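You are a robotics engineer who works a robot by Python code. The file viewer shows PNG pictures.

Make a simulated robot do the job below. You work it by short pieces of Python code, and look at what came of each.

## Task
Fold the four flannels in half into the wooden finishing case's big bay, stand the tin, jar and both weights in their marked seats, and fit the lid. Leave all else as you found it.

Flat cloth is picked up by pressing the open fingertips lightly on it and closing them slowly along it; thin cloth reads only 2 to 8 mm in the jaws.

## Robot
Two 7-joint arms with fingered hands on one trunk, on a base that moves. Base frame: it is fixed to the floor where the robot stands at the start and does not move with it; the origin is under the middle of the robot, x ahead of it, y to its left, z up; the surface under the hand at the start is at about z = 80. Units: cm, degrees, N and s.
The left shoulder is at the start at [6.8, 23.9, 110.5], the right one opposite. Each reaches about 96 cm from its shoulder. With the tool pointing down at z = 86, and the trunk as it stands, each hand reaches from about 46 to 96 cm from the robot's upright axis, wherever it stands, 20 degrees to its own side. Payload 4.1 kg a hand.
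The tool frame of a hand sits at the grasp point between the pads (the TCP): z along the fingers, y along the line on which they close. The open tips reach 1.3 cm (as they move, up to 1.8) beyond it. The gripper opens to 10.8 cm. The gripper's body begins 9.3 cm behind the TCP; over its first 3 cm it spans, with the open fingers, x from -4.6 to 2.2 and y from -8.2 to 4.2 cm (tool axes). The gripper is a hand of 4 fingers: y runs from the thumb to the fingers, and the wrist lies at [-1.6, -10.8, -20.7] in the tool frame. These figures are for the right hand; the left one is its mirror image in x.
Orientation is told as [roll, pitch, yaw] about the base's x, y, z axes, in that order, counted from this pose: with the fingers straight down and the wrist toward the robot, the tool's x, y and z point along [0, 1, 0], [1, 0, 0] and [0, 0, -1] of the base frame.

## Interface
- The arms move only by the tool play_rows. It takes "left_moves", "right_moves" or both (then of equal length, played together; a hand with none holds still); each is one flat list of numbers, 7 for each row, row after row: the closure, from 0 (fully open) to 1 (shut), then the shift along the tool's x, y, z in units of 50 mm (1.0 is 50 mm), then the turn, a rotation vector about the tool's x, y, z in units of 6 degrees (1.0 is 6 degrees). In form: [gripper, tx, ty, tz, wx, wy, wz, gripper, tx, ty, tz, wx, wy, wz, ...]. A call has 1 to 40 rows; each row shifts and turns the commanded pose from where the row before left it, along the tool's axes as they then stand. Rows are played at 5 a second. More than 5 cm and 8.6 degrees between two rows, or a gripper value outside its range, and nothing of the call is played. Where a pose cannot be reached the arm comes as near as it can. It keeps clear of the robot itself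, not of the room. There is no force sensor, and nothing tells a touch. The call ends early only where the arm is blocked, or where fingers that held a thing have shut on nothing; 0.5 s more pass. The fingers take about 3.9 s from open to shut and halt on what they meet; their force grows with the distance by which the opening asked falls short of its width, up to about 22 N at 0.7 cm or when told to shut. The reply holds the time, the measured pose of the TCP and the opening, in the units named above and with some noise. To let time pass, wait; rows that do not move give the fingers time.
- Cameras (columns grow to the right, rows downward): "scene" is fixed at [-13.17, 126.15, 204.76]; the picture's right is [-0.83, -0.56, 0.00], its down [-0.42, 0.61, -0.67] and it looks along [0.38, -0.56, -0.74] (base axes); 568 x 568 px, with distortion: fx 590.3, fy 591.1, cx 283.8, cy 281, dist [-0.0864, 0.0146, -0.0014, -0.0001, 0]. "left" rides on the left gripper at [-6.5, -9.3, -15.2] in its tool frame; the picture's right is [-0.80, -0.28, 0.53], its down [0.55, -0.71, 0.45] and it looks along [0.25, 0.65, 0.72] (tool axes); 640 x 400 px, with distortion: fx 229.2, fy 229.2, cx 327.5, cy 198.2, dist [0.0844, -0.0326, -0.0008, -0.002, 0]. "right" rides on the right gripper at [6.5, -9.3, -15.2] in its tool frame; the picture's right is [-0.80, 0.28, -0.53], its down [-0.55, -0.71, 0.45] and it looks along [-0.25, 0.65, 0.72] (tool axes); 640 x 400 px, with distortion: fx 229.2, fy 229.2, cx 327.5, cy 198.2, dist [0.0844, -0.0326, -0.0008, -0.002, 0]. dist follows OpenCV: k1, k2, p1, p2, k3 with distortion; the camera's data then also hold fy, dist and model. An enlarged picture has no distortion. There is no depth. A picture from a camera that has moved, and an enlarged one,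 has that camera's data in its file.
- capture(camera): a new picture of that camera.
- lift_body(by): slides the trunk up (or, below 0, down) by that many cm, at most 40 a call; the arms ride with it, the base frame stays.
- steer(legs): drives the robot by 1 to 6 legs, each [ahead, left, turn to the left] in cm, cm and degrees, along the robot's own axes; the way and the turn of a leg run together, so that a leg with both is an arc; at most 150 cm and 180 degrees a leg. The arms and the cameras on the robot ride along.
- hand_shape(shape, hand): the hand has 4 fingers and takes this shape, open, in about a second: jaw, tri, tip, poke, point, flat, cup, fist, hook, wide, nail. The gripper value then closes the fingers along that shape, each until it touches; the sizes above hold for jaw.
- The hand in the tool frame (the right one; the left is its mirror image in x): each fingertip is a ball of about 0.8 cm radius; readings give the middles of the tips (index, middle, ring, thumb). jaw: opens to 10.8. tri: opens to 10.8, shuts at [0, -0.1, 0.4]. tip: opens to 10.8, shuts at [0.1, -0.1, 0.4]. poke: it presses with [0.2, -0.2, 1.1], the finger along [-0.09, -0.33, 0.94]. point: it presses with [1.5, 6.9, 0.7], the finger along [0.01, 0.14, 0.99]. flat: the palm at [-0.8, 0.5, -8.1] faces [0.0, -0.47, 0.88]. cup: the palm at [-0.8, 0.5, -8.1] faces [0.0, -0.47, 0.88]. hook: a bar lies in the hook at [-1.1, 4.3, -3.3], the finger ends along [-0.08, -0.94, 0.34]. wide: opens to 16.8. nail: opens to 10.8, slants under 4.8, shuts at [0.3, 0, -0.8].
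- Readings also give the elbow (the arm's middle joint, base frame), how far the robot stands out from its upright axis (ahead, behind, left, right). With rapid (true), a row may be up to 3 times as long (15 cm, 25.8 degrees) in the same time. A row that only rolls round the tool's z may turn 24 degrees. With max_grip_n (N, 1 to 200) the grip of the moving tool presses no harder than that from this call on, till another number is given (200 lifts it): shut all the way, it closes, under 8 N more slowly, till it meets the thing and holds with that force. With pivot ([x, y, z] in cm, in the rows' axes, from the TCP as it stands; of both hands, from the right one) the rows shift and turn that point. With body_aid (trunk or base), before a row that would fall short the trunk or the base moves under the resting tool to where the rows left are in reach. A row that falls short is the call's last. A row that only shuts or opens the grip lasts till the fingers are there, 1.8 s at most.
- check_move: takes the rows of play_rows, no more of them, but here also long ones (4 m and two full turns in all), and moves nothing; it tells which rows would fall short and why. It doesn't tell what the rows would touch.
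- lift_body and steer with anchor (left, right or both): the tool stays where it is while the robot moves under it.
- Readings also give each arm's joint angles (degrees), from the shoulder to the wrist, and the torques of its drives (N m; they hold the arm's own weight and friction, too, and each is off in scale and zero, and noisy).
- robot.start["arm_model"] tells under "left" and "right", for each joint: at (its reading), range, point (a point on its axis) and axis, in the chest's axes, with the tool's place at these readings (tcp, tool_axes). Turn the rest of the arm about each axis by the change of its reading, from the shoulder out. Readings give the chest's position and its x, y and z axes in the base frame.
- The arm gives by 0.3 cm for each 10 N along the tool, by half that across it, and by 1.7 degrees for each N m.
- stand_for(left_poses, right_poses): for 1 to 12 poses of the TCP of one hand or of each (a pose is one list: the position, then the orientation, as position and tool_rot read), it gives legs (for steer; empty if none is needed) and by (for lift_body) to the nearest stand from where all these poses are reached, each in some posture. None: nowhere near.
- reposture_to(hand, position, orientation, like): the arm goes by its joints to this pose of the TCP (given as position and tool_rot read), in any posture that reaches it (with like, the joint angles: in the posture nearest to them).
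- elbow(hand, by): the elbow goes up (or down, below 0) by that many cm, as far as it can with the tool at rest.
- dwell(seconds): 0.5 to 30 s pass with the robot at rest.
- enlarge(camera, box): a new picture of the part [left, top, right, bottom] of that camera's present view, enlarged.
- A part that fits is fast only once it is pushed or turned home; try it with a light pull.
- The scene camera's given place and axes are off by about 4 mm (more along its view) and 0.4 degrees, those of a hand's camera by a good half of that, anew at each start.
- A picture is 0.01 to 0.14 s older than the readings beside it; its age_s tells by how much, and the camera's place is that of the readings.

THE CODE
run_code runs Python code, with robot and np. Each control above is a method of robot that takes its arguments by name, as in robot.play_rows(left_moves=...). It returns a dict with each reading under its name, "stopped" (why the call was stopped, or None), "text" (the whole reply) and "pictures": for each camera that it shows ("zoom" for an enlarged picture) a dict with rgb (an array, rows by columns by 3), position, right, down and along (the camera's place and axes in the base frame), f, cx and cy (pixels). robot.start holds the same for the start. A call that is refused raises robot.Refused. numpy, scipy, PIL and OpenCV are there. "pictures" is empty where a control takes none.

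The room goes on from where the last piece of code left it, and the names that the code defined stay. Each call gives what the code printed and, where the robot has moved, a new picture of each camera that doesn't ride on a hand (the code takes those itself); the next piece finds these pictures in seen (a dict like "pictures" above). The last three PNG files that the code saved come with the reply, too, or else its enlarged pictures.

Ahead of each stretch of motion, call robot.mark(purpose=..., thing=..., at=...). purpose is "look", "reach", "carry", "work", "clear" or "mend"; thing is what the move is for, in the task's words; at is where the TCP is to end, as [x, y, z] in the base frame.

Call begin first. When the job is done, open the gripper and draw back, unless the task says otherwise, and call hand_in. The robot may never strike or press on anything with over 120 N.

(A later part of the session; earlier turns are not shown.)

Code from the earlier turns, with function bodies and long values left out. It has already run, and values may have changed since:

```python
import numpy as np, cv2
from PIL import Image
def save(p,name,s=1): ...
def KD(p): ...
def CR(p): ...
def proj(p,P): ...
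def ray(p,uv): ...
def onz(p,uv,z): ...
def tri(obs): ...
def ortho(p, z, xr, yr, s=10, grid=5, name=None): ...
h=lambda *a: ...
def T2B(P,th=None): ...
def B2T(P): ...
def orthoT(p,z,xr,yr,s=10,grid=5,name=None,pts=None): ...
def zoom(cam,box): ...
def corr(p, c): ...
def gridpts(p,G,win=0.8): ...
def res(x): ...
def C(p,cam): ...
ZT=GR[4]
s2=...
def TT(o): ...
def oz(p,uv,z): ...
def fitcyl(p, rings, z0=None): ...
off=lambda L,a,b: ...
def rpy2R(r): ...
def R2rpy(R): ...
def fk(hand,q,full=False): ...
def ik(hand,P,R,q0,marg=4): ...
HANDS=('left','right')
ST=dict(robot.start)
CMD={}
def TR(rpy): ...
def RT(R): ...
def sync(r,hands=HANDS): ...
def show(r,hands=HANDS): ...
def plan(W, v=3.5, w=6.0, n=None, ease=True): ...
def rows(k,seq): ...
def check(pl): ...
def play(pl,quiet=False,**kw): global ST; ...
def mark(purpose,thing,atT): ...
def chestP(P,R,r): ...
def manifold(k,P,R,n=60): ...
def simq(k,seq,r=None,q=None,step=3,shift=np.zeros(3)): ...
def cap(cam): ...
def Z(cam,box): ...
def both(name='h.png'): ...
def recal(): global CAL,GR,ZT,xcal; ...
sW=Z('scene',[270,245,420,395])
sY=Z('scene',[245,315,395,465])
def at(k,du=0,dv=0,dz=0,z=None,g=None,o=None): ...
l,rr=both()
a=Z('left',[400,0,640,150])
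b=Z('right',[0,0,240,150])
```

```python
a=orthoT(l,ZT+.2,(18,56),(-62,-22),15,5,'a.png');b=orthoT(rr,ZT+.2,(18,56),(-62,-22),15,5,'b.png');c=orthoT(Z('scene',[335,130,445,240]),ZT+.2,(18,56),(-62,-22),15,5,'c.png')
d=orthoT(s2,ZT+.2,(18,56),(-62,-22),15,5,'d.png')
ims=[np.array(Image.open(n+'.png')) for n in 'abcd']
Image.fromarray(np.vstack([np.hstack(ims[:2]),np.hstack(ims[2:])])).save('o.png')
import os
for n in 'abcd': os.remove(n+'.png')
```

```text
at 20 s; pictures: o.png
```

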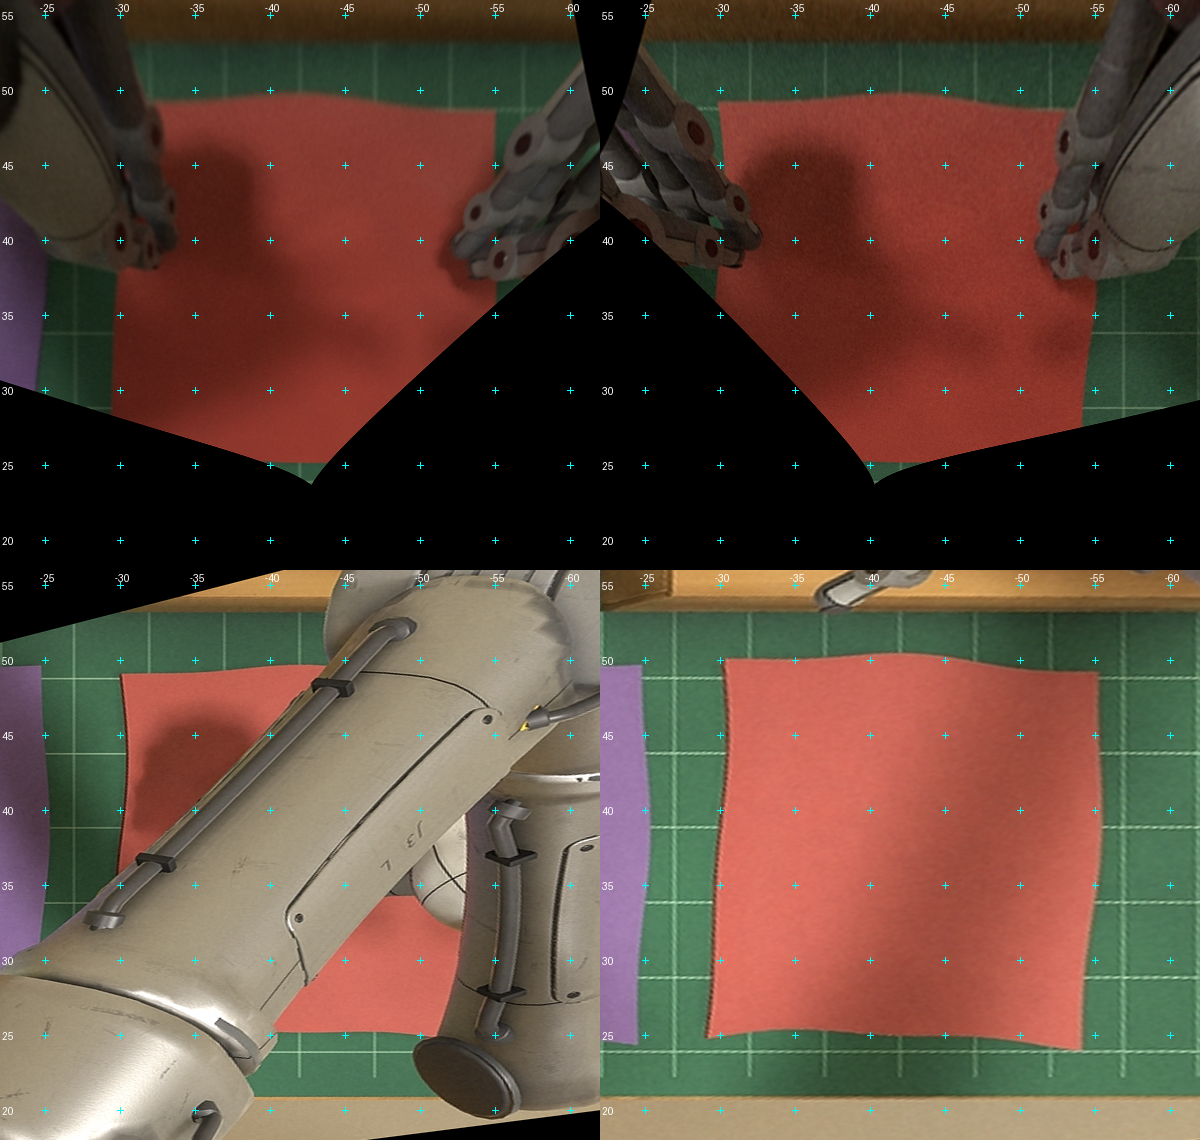

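```python
mark('mend','red flannel',[36.9,-42.2,81.0])
play(plan({'left':[([37.3,-33.1,82.8],[0,0,-2],0.)],'right':[([36.65,-51.2,82.8],[0,0,-2],0.)]},n=19,ease=False),quiet=True)
r=play(plan({k:[at(k,z=80.95)] for k in HANDS},n=4))
mark('work','red flannel',[36.9,-42.2,81.0])
r=play(plan({k:[at(k,g=0.5)] for k in HANDS},n=14,ease=False))
def look():
    global l,rr
    l,rr=both()
    a=Z('left',[380,0,640,162]);b=Z('right',[0,0,260,162]);Image.fromarray(np.vstack([a['rgb'],b['rgb']])).save('a.png')
look()
```

```text
t 30.3 stopped None base [-0.14 -0.01] -16.22 chest z 110.58
left T [ 37.1  -33.16  81.29] [-0.1  -0.3  -1.92] cmd [ 37.3  -33.1   80.95] w 10.19 elbow [ 44.69  -4.98 114.9 ]
   q [100.8, 0.1, -97.0, 107.0, 63.8, -93.3, 145.4] tq [15.41, 7.42, 5.08, 0.52, -0.69, -0.06, -0.12]
   tips [[-0.93, 6.15, 0.29], [1.04, 6.1, 0.45], [2.71, 6.31, -0.02], [0.71, -6.06, 0.19]]
right T [ 36.64 -51.33  81.27] [ 0.   -0.3  -2.22] cmd [ 36.65 -51.2   80.95] w 10.28 elbow [ -1.74 -62.92 117.9 ]
   q [49.7, 98.7, -69.7, 117.7, -110.7, 31.4, -147.2] tq [9.67, 14.65, 6.92, -0.56, 0.89, -0.3, -0.19]
   tips [[0.79, 6.03, 0.38], [-1.01, 6.05, 0.42], [-2.7, 6.21, 0.08], [-0.71, -6.05, 0.14]]
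STOPPED t: 39.7
left_position: [44.92, -21.5, 81.38]
left_tool_rot: [0.0, -0.4, 14.2]
left_width: 6.13
left_shape: jaw
left_fingertips: [[-0.84, 3.94, 0.4], [1.07, 3.63, 0.39], [2.72, 3.72, 0.1], [0.4, -4.02, 0.28]]
left_joint angles: [100.9, 0.2, -96.9, 107.1, 63.9, -93.4, 145.3]
left_joint torques: [16.81, 8.22, 5.59, 0.32, -0.89, -0.32, -0.13]
left_elbow: [44.3, 7.7, 115.0]
right_position: [49.55, -39.11, 81.38]
right_tool_rot: [-0.1, -0.1, 14.0]
right_width: 6.16
right_shape: jaw
right_fingertips: [[0.94, 3.64, 0.39], [-1.01, 3.74, 0.38], [-2.68, 3.69, 0.0], [-0.44, -4.22, 0.36]]
right_joint angles: [49.9, 98.8, -69.6, 117.6, -110.1, 31.6, -147.8]
right_joint torques: [11.09, 16.3, 8.35, -1.45, 0.59, -0.35, -0.15]
right_elbow: [15.9, -60.8, 117.9]
left joints allow a turn about the tool's z of: [140.0, -40.0]
right joints allow a turn about the tool's z of: [340.0, 0.0]
trunk travel left (down, up): [-61.3, 32.7]
robot x, y, heading: [-0.14, -0.05, 0.0]
stands out: [57.0, 29.0, 32.0, 69.0]
chest position: [0.3, -0.31, 110.55]
chest axes: [[1.0, -0.0002, -0.0027], [0.0002, 1.0, 0.0027], [0.0027, -0.0027, 1.0]]
stopped in row 13 (left hand): the held thing left the tool; the commanded pose is now the measured one
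t 39.7 stopped stopped in row 13 (left hand): the held thing left the tool; the commanded pose is now the measured one base [-0.15 -0.01] -16.22 chest z 110.55
left T [ 37.13 -33.19  81.38] [ 0.   -0.4  -2.02] cmd [ 37.3  -33.1   80.95] w 6.13 elbow [ 44.69  -4.98 115.  ]
   q [100.9, 0.2, -96.9, 107.1, 63.9, -93.4, 145.3] tq [16.81, 8.22, 5.59, 0.32, -0.89, -0.32, -0.13]
   tips [[-0.84, 3.94, 0.4], [1.07, 3.63, 0.39], [2.72, 3.72, 0.1], [0.4, -4.02, 0.28]]
right T [ 36.65 -51.39  81.38] [-0.1  -0.1  -2.22] cmd [ 36.65 -51.2   80.95] w 6.16 elbow [ -1.72 -62.82 117.9 ]
   q [49.9, 98.8, -69.6, 117.6, -110.1, 31.6, -147.8] tq [11.09, 16.3, 8.35, -1.45, 0.59, -0.35, -0.15]
   tips [[0.94, 3.64, 0.39], [-1.01, 3.74, 0.38], [-2.68, 3.69, 0.0], [-0.44, -4.22, 0.36]]
at 40 s; pictures: scene, h.png, a.png
```

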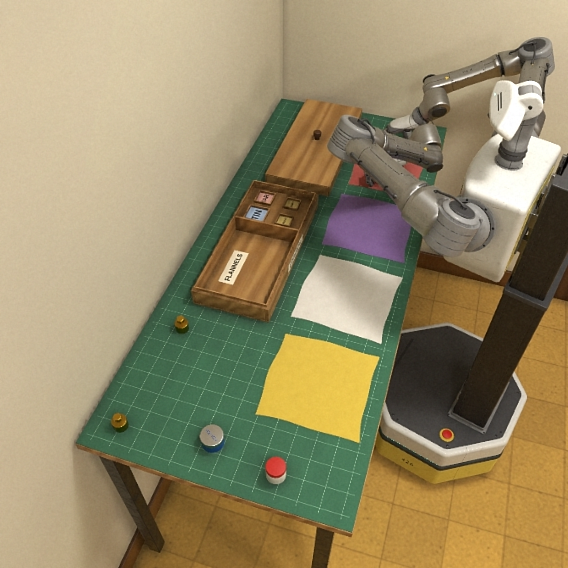

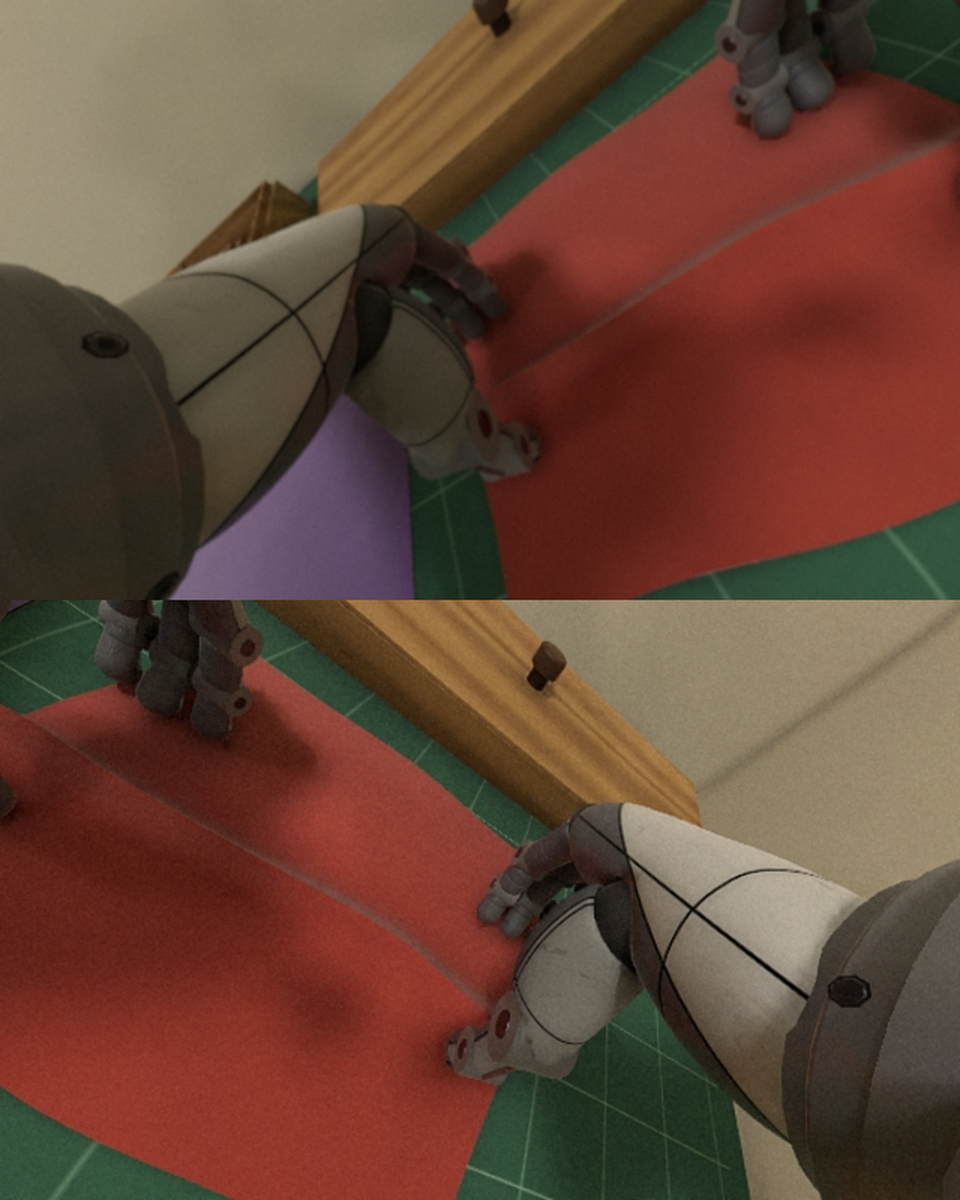

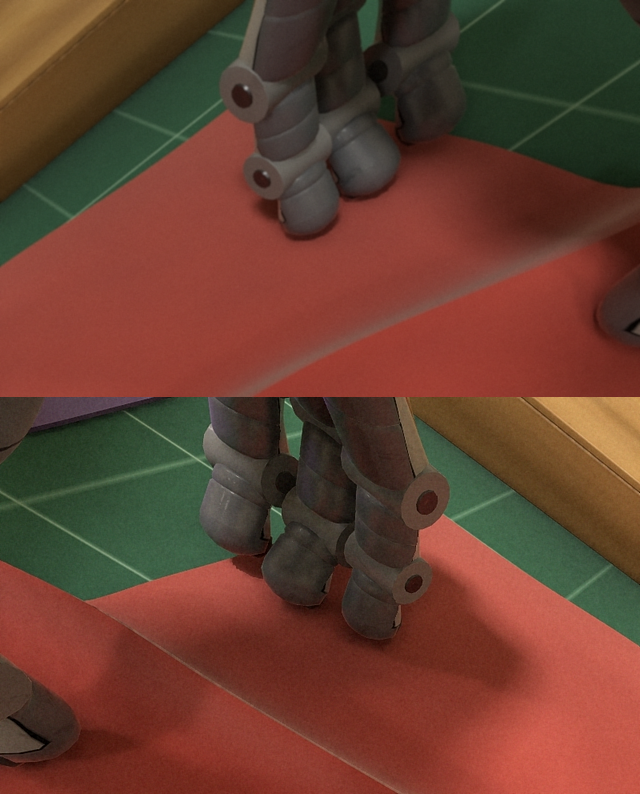

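```python
sync(ST)
for k in HANDS: CMD[k][2]=0.46
def quad(z,xr,yr,sbox,s=15):
    l,rr=cap('left'),cap('right');ims=[]
    for p in (l,rr,Z('scene',sbox)):
        orthoT(p,z,xr,yr,s,5,'/tmp/t.png');ims.append(np.array(Image.open('/tmp/t.png')))
    Image.fromarray(np.hstack(ims)).save('o.png')
quad(ZT+.2,(18,56),(-58,-26),[335,130,445,240])
orthoT(l,83,(25,50),(-58,-26),15,5,'/tmp/a.png');orthoT(rr,83,(25,50),(-58,-26),15,5,'/tmp/b.png')
Image.fromarray(np.hstack([np.array(Image.open('/tmp/a.png')),np.array(Image.open('/tmp/b.png'))])).save('b.png')
```

```text
at 40 s; pictures: a.png, b.png, b.png
```

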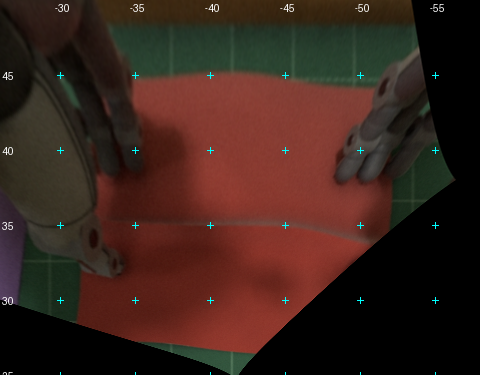

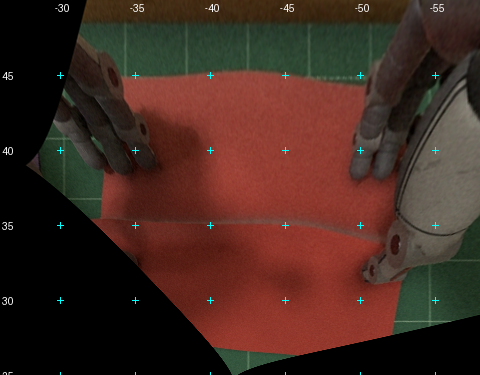

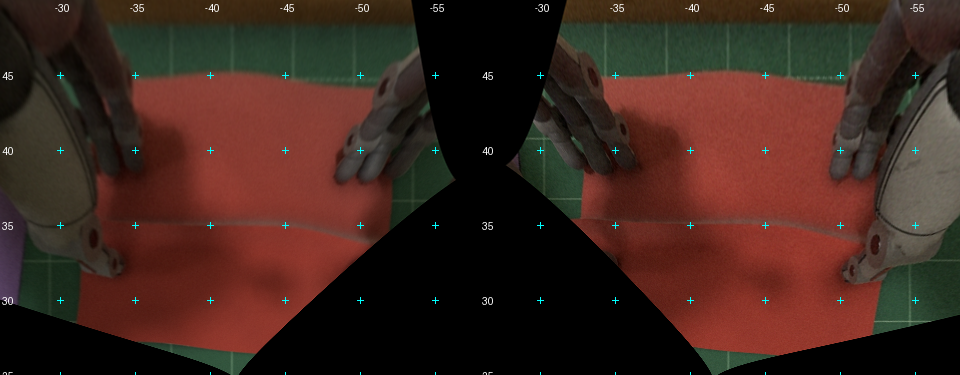

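View /workdir/runs/start0/o.png

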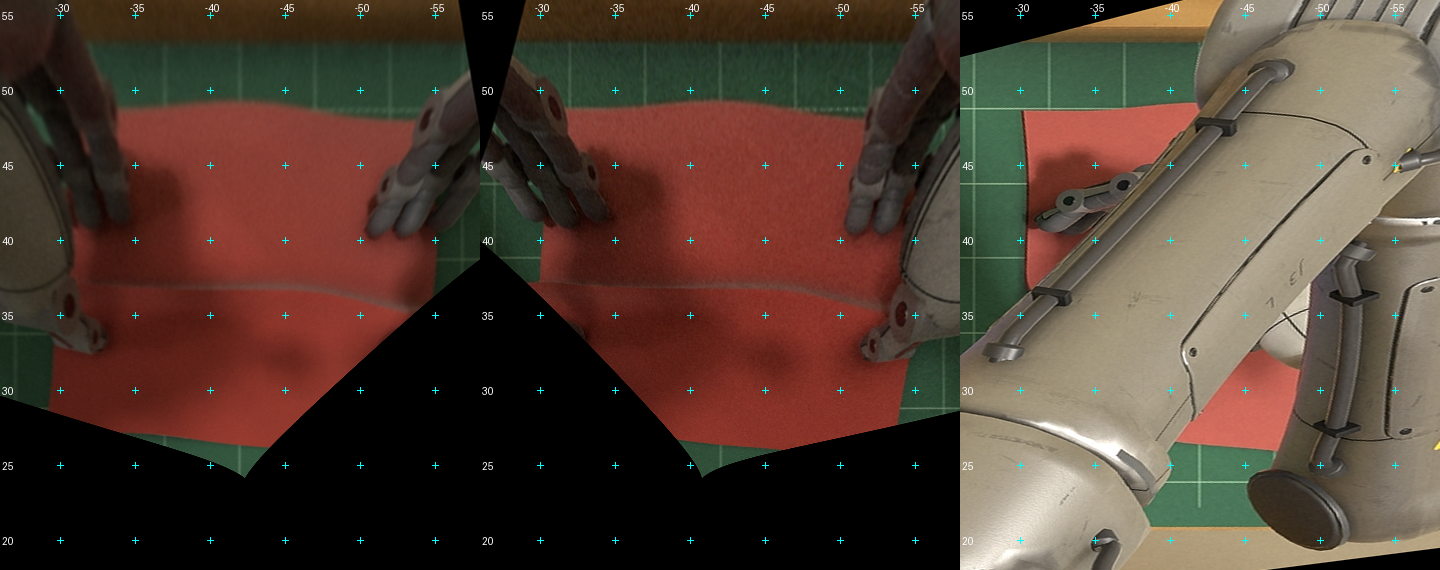

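```python
mark('work','red flannel',[36.9,-42.2,81.0])
sq={k:[] for k in HANDS}
for k in HANDS:
    p=B2T(CMD[k][0])
    for i,g in enumerate(np.linspace(0.48,0.78,9)):
        sq[k].append((T2B([p[0]+.1,p[1],81.0-0.01*i]),TR([0,0,-2]),g))
r=play(sq)
look();quad(ZT+.2,(18,56),(-58,-26),[335,130,445,240])
```

```text
t 43.4 stopped None base [-0.14 -0.01] -16.22 chest z 110.57
left T [ 37.56 -33.23  81.23] [-0.2  -0.4  -1.82] cmd [ 37.23 -33.19  80.92] w 2.02 elbow [ 44.72  -4.88 114.8 ]
   q [100.7, 0.3, -97.1, 106.6, 63.5, -93.2, 145.1] tq [13.79, 4.05, 5.34, 2.18, 0.06, 0.89, -0.23]
   tips [[-0.85, 1.09, 0.28], [0.88, 1.94, 0.26], [2.66, 1.29, 0.03], [-0.18, -0.49, -0.07]]
right T [ 37.04 -51.33  81.2 ] [-0.1  -0.5  -2.12] cmd [ 36.75 -51.39  80.92] w 2.16 elbow [ -1.52 -62.88 117.7 ]
   q [49.7, 98.3, -69.5, 117.3, -110.7, 31.3, -147.5] tq [8.29, 16.03, 3.94, 0.0, 1.11, 0.69, -0.23]
   tips [[0.67, 1.26, 0.18], [-0.94, 2.02, 0.27], [-2.82, 1.63, 0.0], [0.21, -0.39, -0.05]]
at 44 s; pictures: scene, a.png, t.png, o.png
```

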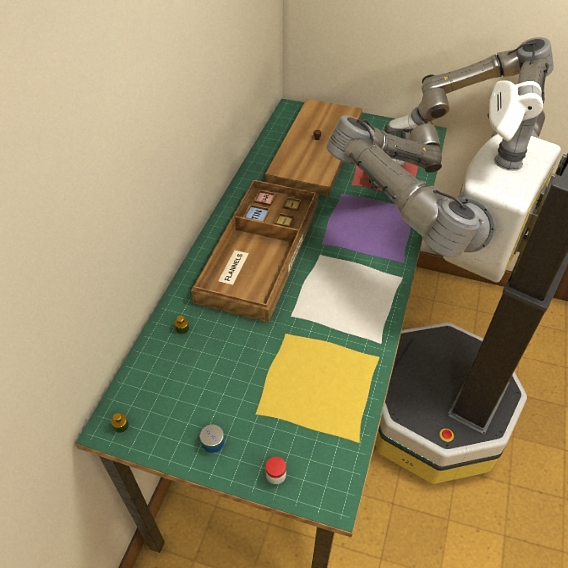

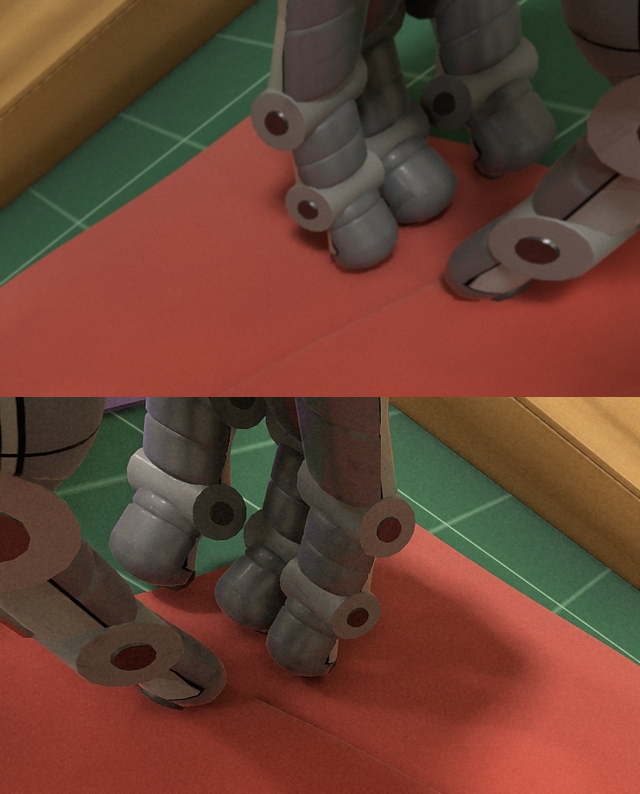

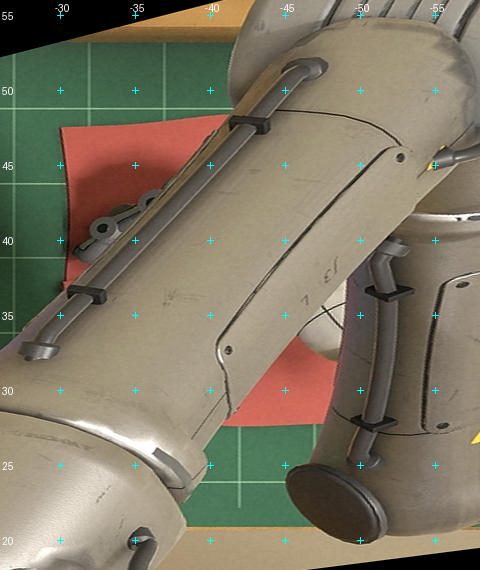

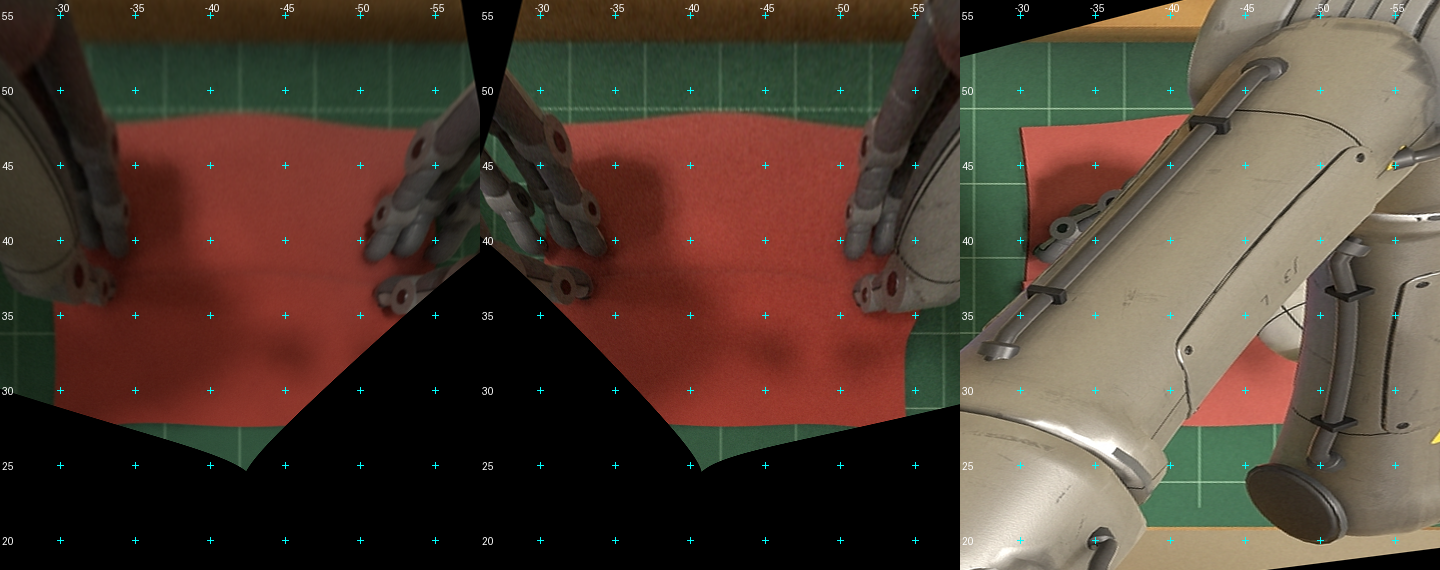

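```python
a=Z('left',[500,50,640,138]);b=Z('right',[10,50,150,138]);Image.fromarray(np.vstack([a['rgb'],b['rgb']])).resize((1024,1270),Image.LANCZOS).save('a.png')
a=Z('left',[280,180,440,280]);b=Z('right',[230,190,390,290]);Image.fromarray(np.vstack([a['rgb'],b['rgb']])).resize((1024,1270),Image.LANCZOS).save('b.png')
save(Z('scene',[345,150,405,210]),'c.png',2)
```

```text
at 44 s; pictures: a.png, b.png, c.png
```

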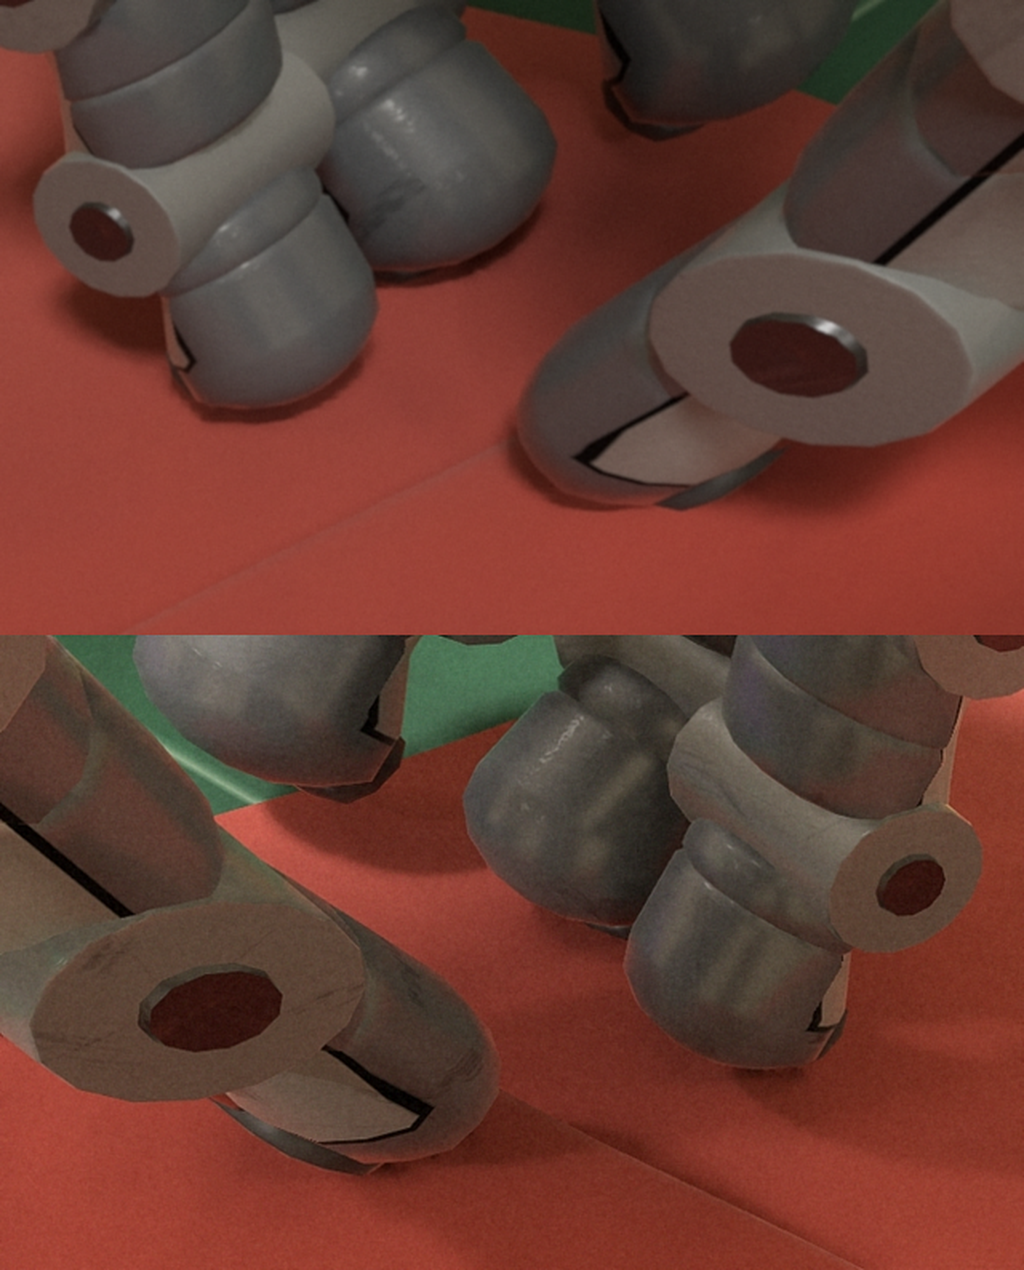

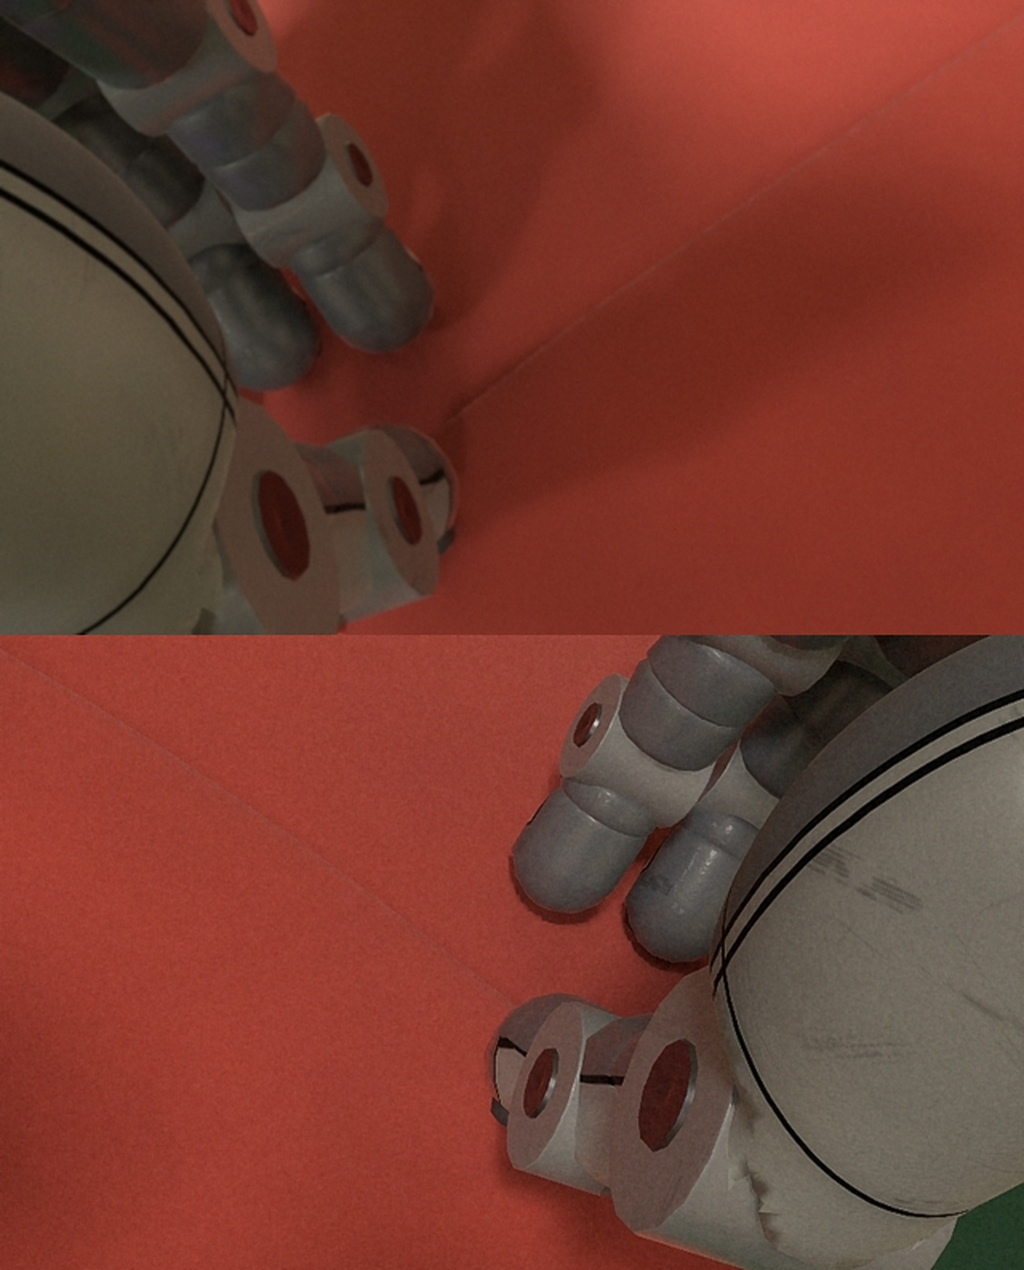

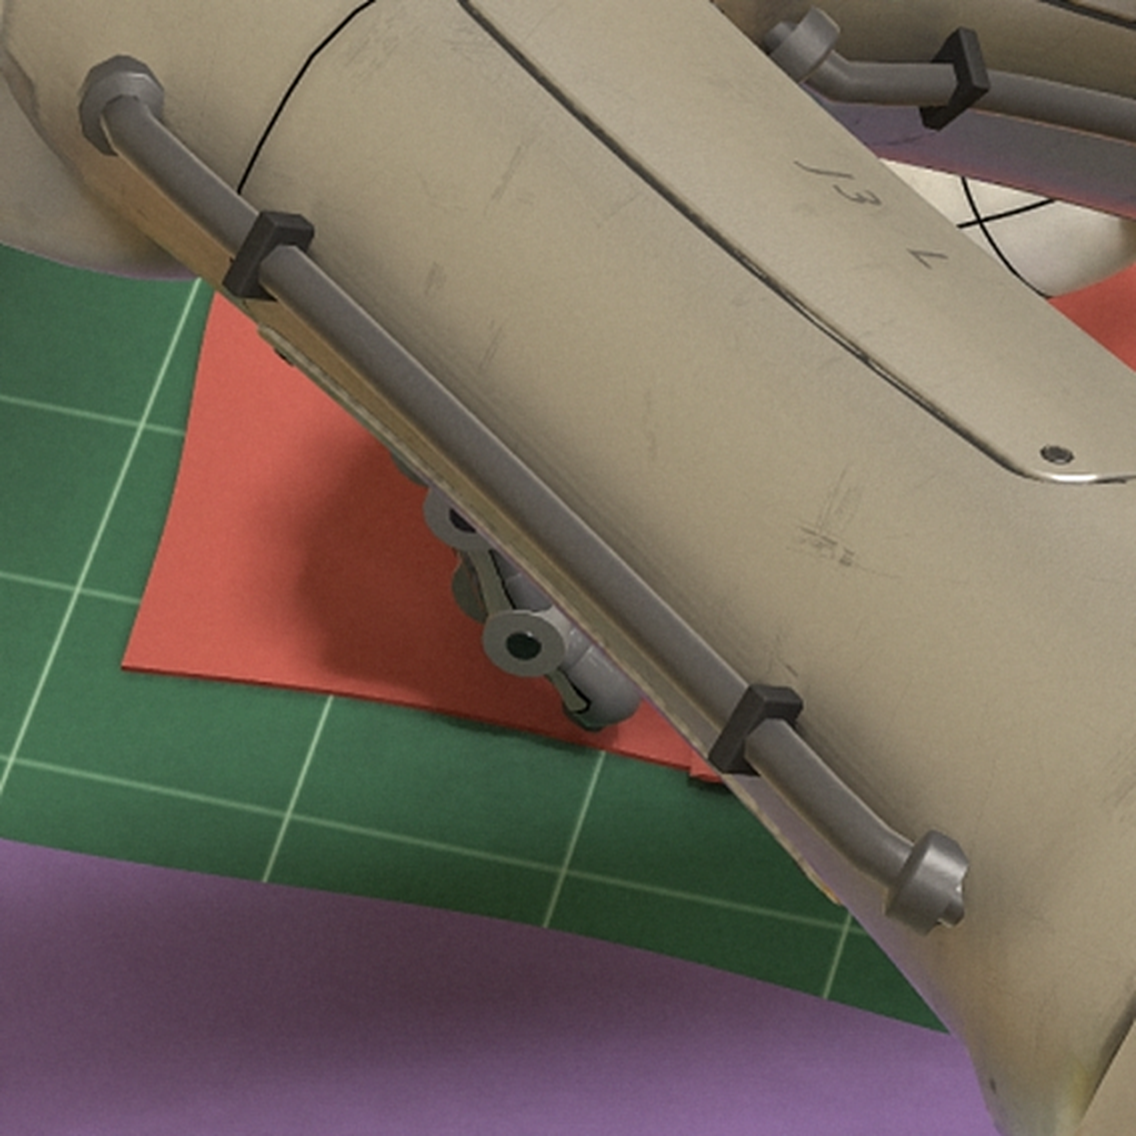

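```python
mark('mend','red flannel',[37.2,-42.2,81.3])
r=play(plan({'left':[([37.4,-33.2,81.35],[0,-0.8,-1.5],.78)],'right':[([37.0,-51.3,81.35],[0,-0.8,-1.5],.78)]},n=2,ease=False))
sq={k:[(CMD[k][0]+[0,0,-0.01*(i+1)],CMD[k][1],g) for i,g in enumerate(np.linspace(0.75,0.40,10))] for k in HANDS}
r=play(sq)
def look(xr=(18,56),yr=(-58,-26),z=None):
    global l,rr
    l,rr=cap('left'),cap('right');ims=[]
    for p in (l,rr):
        orthoT(p,z or ZT+.3,xr,yr,16,5,'/tmp/t.bmp');ims.append(np.array(Image.open('/tmp/t.bmp')))
    Image.fromarray(np.hstack(ims)).save('o.png')
    a=Z('left',[440,30,640,155]);b=Z('right',[0,30,200,155]);Image.fromarray(np.hstack([a['rgb'],b['rgb']])).save('a.png')
    Image.fromarray(np.hstack([l['rgb'],rr['rgb']])).save('h.png')
look()
```

```text
t 45.1 stopped None base [-0.14 -0.01] -16.22 chest z 110.54
left T [ 37.6  -33.22  81.42] [-0.1  -0.8  -1.72] cmd [ 37.4  -33.2   81.35] w 1.9 elbow [ 44.72  -4.88 115.  ]
   q [100.9, 0.3, -97.0, 106.8, 63.6, -93.5, 145.3] tq [15.42, 6.59, 5.9, 1.29, -0.6, 0.13, -0.2]
   tips [[-0.84, 1.43, 0.4], [1.0, 1.92, 0.49], [2.78, 1.1, -0.09], [0.01, -1.43, 0.18]]
right T [ 37.15 -51.28  81.38] [-0.1  -0.7  -1.72] cmd [ 37.   -51.3   81.35] w 1.93 elbow [ -1.52 -62.88 117.7 ]
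   q [49.9, 98.4, -69.4, 117.4, -110.4, 31.3, -148.0] tq [9.73, 17.57, 6.81, -0.08, 1.02, -0.13, -0.07]
   tips [[0.82, 1.73, 0.39], [-1.0, 1.9, 0.42], [-2.76, 1.27, 0.04], [0.04, -1.27, 0.1]]
t 50.6 stopped None base [-0.14 -0.01] -16.22 chest z 110.56
left T [ 37.64 -33.22  81.33] [-0.1  -0.9  -1.72] cmd [ 37.4  -33.2   81.25] w 4.0 elbow [ 44.72  -4.88 114.9 ]
   q [100.8, 0.2, -97.2, 106.7, 63.5, -93.5, 145.4] tq [15.42, 5.58, 5.57, 1.32, -0.34, 0.28, -0.2]
   tips [[-0.84, 2.64, 0.34], [1.01, 3.18, 0.4], [2.67, 2.6, 0.11], [0.09, -2.08, 0.21]]
right T [ 37.23 -51.22  81.37] [ 0.1  -0.5  -1.62] cmd [ 37.   -51.3   81.25] w 6.5 elbow [ -1.43 -62.91 117.7 ]
   q [49.9, 98.2, -69.5, 117.1, -109.8, 31.2, -148.6] tq [8.99, 16.35, 5.43, -0.75, 0.55, 0.19, -0.16]
   tips [[0.79, 3.9, 0.41], [-0.98, 3.95, 0.33], [-2.84, 3.98, -0.07], [-0.43, -4.05, 0.31]]
at 51 s; pictures: scene, o.png, a.png, h.png
```

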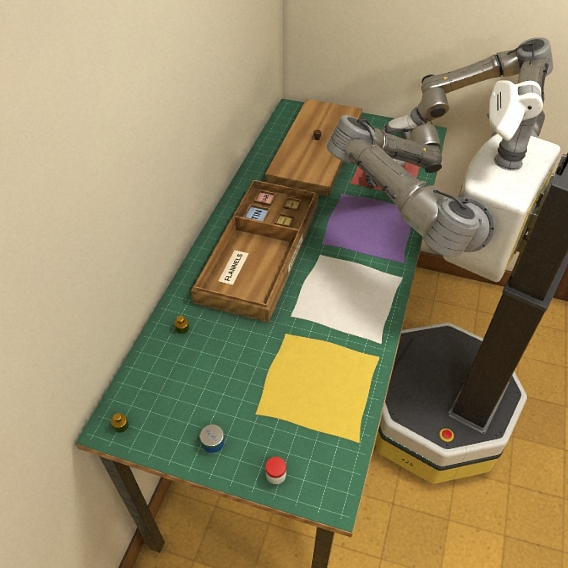

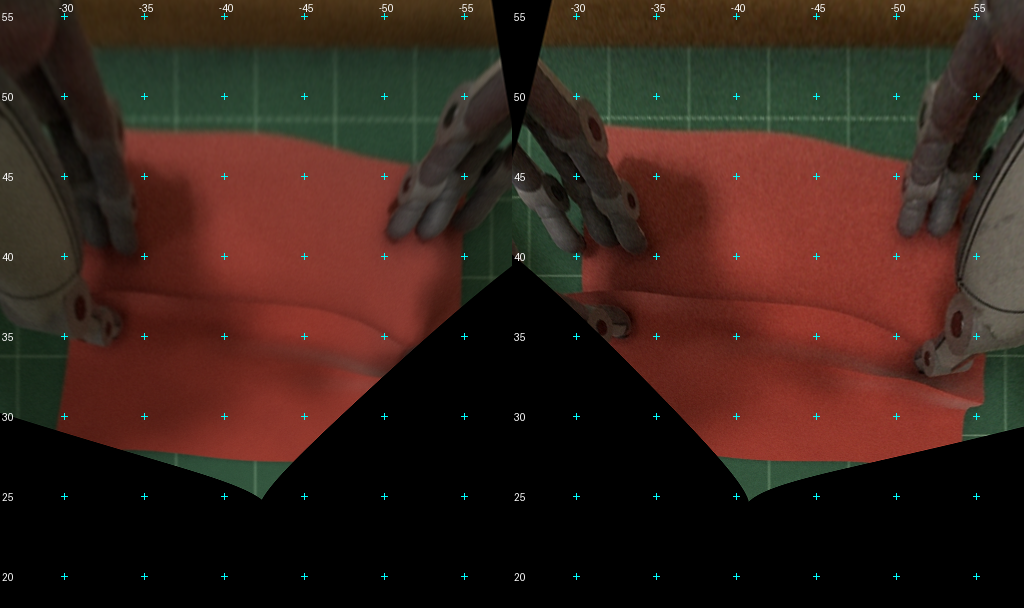

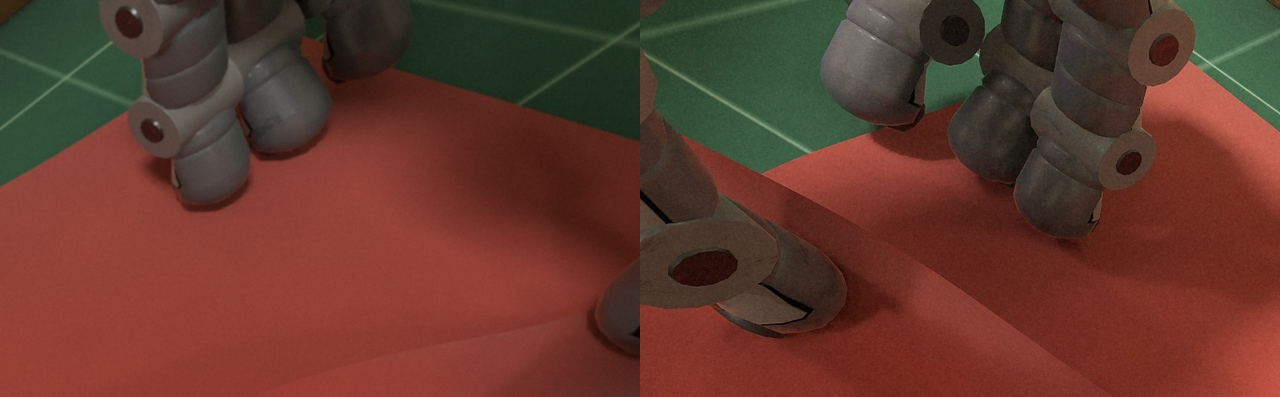

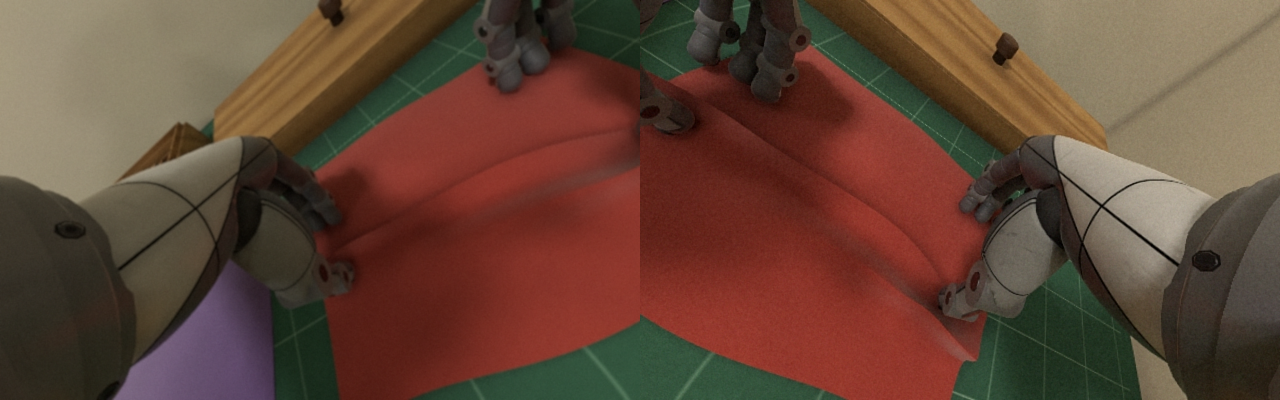

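```python
mark('mend','red flannel',[33.5,-42.2,83.0])
r=play(plan({'left':[([37.4,-33.2,83.3],[0,-0.8,-1.5],.45),([35.5,-33.2,83.6],[0,-0.8,-1.5],.33),([34.2,-33.2,83.0],[0,-0.8,-1.5],.27)],
 'right':[([37.0,-51.3,83.3],[0,-0.8,-1.5],.40),([34.5,-51.3,83.6],[0,-0.8,-1.5],.42),([32.7,-51.2,83.0],[0,-0.8,-1.5],.42)]},n=9))
look()
```

```text
t 53.2 stopped None base [-0.14 -0.01] -16.22 chest z 110.56
left T [ 34.29 -33.2   82.93] [-0.1  -0.6  -1.72] cmd [ 34.2 -33.2  83. ] w 7.7 elbow [ 43.77  -5.96 115.4 ]
   q [102.0, -1.5, -93.9, 109.2, 66.0, -97.1, 148.1] tq [16.0, 8.14, 6.25, 0.32, -0.97, -0.33, -0.18]
   tips [[-0.86, 4.59, 0.37], [0.96, 4.5, 0.38], [2.76, 4.67, 0.12], [0.61, -4.62, 0.22]]
right T [ 32.84 -51.21  82.9 ] [ 0.1  -0.8  -1.62] cmd [ 32.7 -51.2  83. ] w 6.3 elbow [ -5.34 -61.66 120.9 ]
   q [47.5, 105.9, -69.8, 122.8, -108.5, 27.2, -149.1] tq [10.28, 16.96, 7.82, -2.05, 0.96, -0.38, -0.27]
   tips [[0.79, 3.9, 0.41], [-1.02, 3.85, 0.42], [-2.84, 3.98, -0.07], [-0.41, -3.86, 0.28]]
at 53 s; pictures: scene, o.png, a.png, h.png
```

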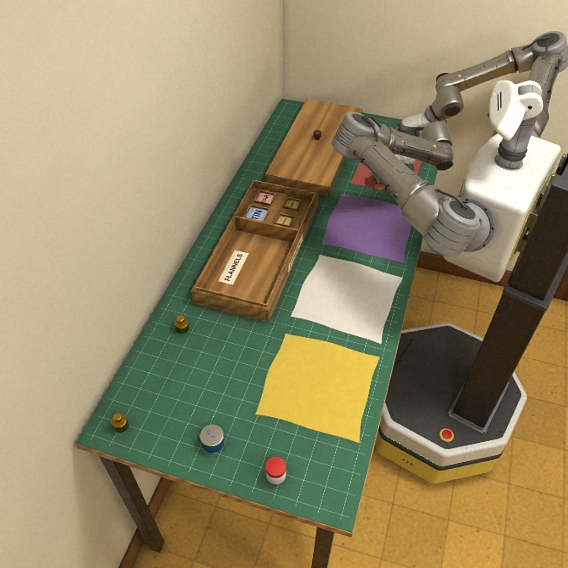

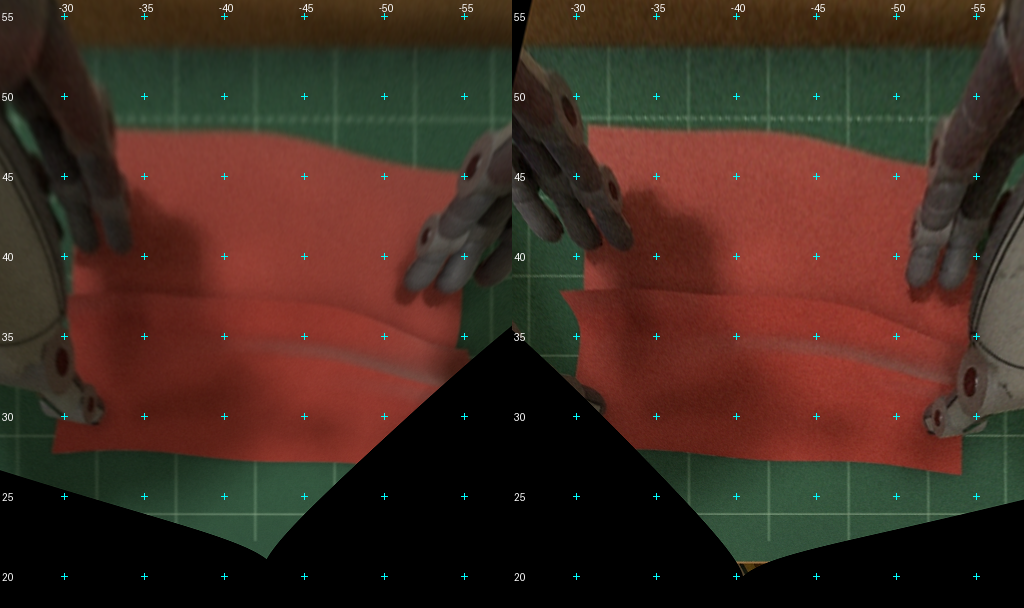

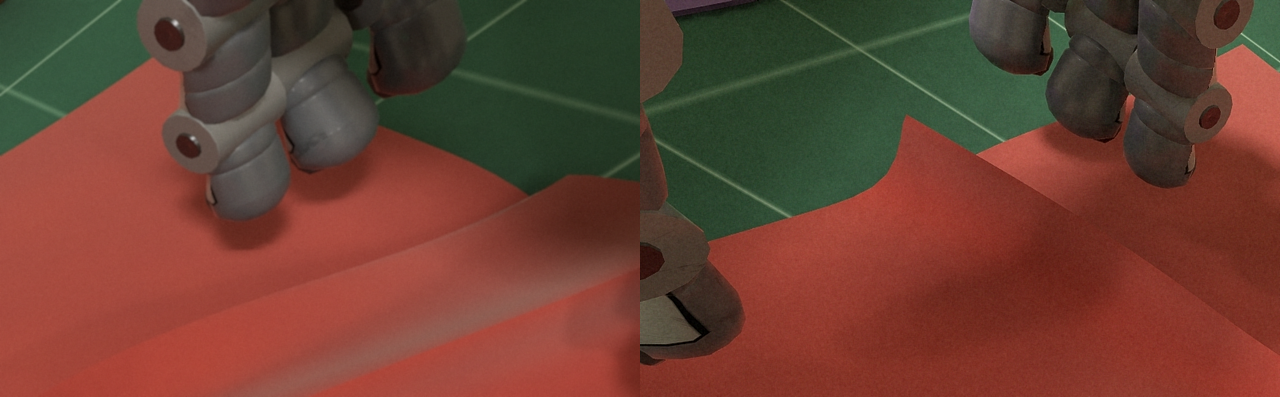

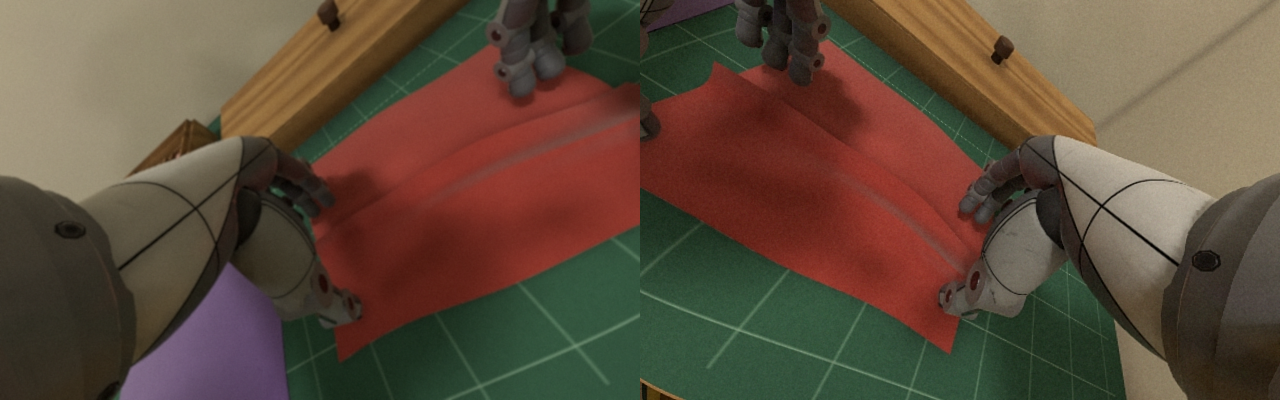

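```python
mark('mend','red flannel',[33.5,-42.2,81.2])
r=play(plan({'left':[([34.2,-33.2,81.15],[0,-1.1,-1.5],.27)],'right':[([32.6,-51.2,81.15],[0,-1.1,-1.5],.42)]},n=4))
sq={k:[(CMD[k][0]+[0,0,-0.005*(i+1)],CMD[k][1],g) for i,g in enumerate(np.linspace(CMD[k][2],0,11)[1:])] for k in HANDS}
r=play(sq);look()
```

```text
t 54.5 stopped None base [-0.14 -0.01] -16.22 chest z 110.71
left T [ 34.25 -33.22  81.3 ] [-0.   -0.9  -1.62] cmd [ 34.2  -33.2   81.15] w 7.84 elbow [ 43.42  -6.49 114.7 ]
   q [101.2, -2.8, -96.2, 107.8, 64.9, -95.8, 148.8] tq [13.88, 6.62, 4.57, 0.96, -0.41, -0.05, -0.21]
   tips [[-0.86, 4.59, 0.37], [0.96, 4.5, 0.38], [2.76, 4.67, 0.12], [0.45, -4.8, 0.33]]
right T [ 32.66 -51.14  81.32] [-0.   -0.5  -1.62] cmd [ 32.6  -51.2   81.15] w 6.27 elbow [ -4.62 -62.08 120.1 ]
   q [46.2, 104.3, -70.2, 122.3, -112.4, 26.7, -146.3] tq [7.98, 14.64, 6.28, -1.5, 0.65, -0.16, -0.04]
   tips [[0.79, 3.9, 0.41], [-1.02, 3.85, 0.42], [-2.84, 3.98, -0.07], [-0.41, -3.86, 0.28]]
t 62.1 stopped None base [-0.14 -0.01] -16.22 chest z 110.69
left T [ 34.3  -33.19  81.21] [ 0.1  -1.2  -1.62] cmd [ 34.2 -33.2  81.1] w 10.11 elbow [ 43.32  -6.46 114.6 ]
   q [101.3, -2.9, -96.4, 107.8, 64.7, -96.0, 148.9] tq [14.35, 5.83, 4.98, 0.85, -0.42, 0.19, -0.1]
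   tips [[-0.94, 6.08, 0.36], [1.01, 6.0, 0.39], [2.76, 6.17, 0.07], [0.76, -6.05, 0.16]]
right T [ 32.67 -51.14  81.21] [-0.1  -1.3  -1.62] cmd [ 32.6 -51.2  81.1] w 10.05 elbow [ -4.72 -62.05 120.1 ]
   q [45.8, 104.4, -70.0, 122.7, -114.3, 26.2, -144.6] tq [8.55, 15.24, 5.64, -1.82, 0.71, 0.04, -0.17]
   tips [[0.88, 6.14, 0.36], [-0.95, 6.1, 0.43], [-2.8, 6.23, 0.05], [-0.73, -5.83, 0.2]]
at 66 s; pictures: scene, o.png, a.png, h.png
```

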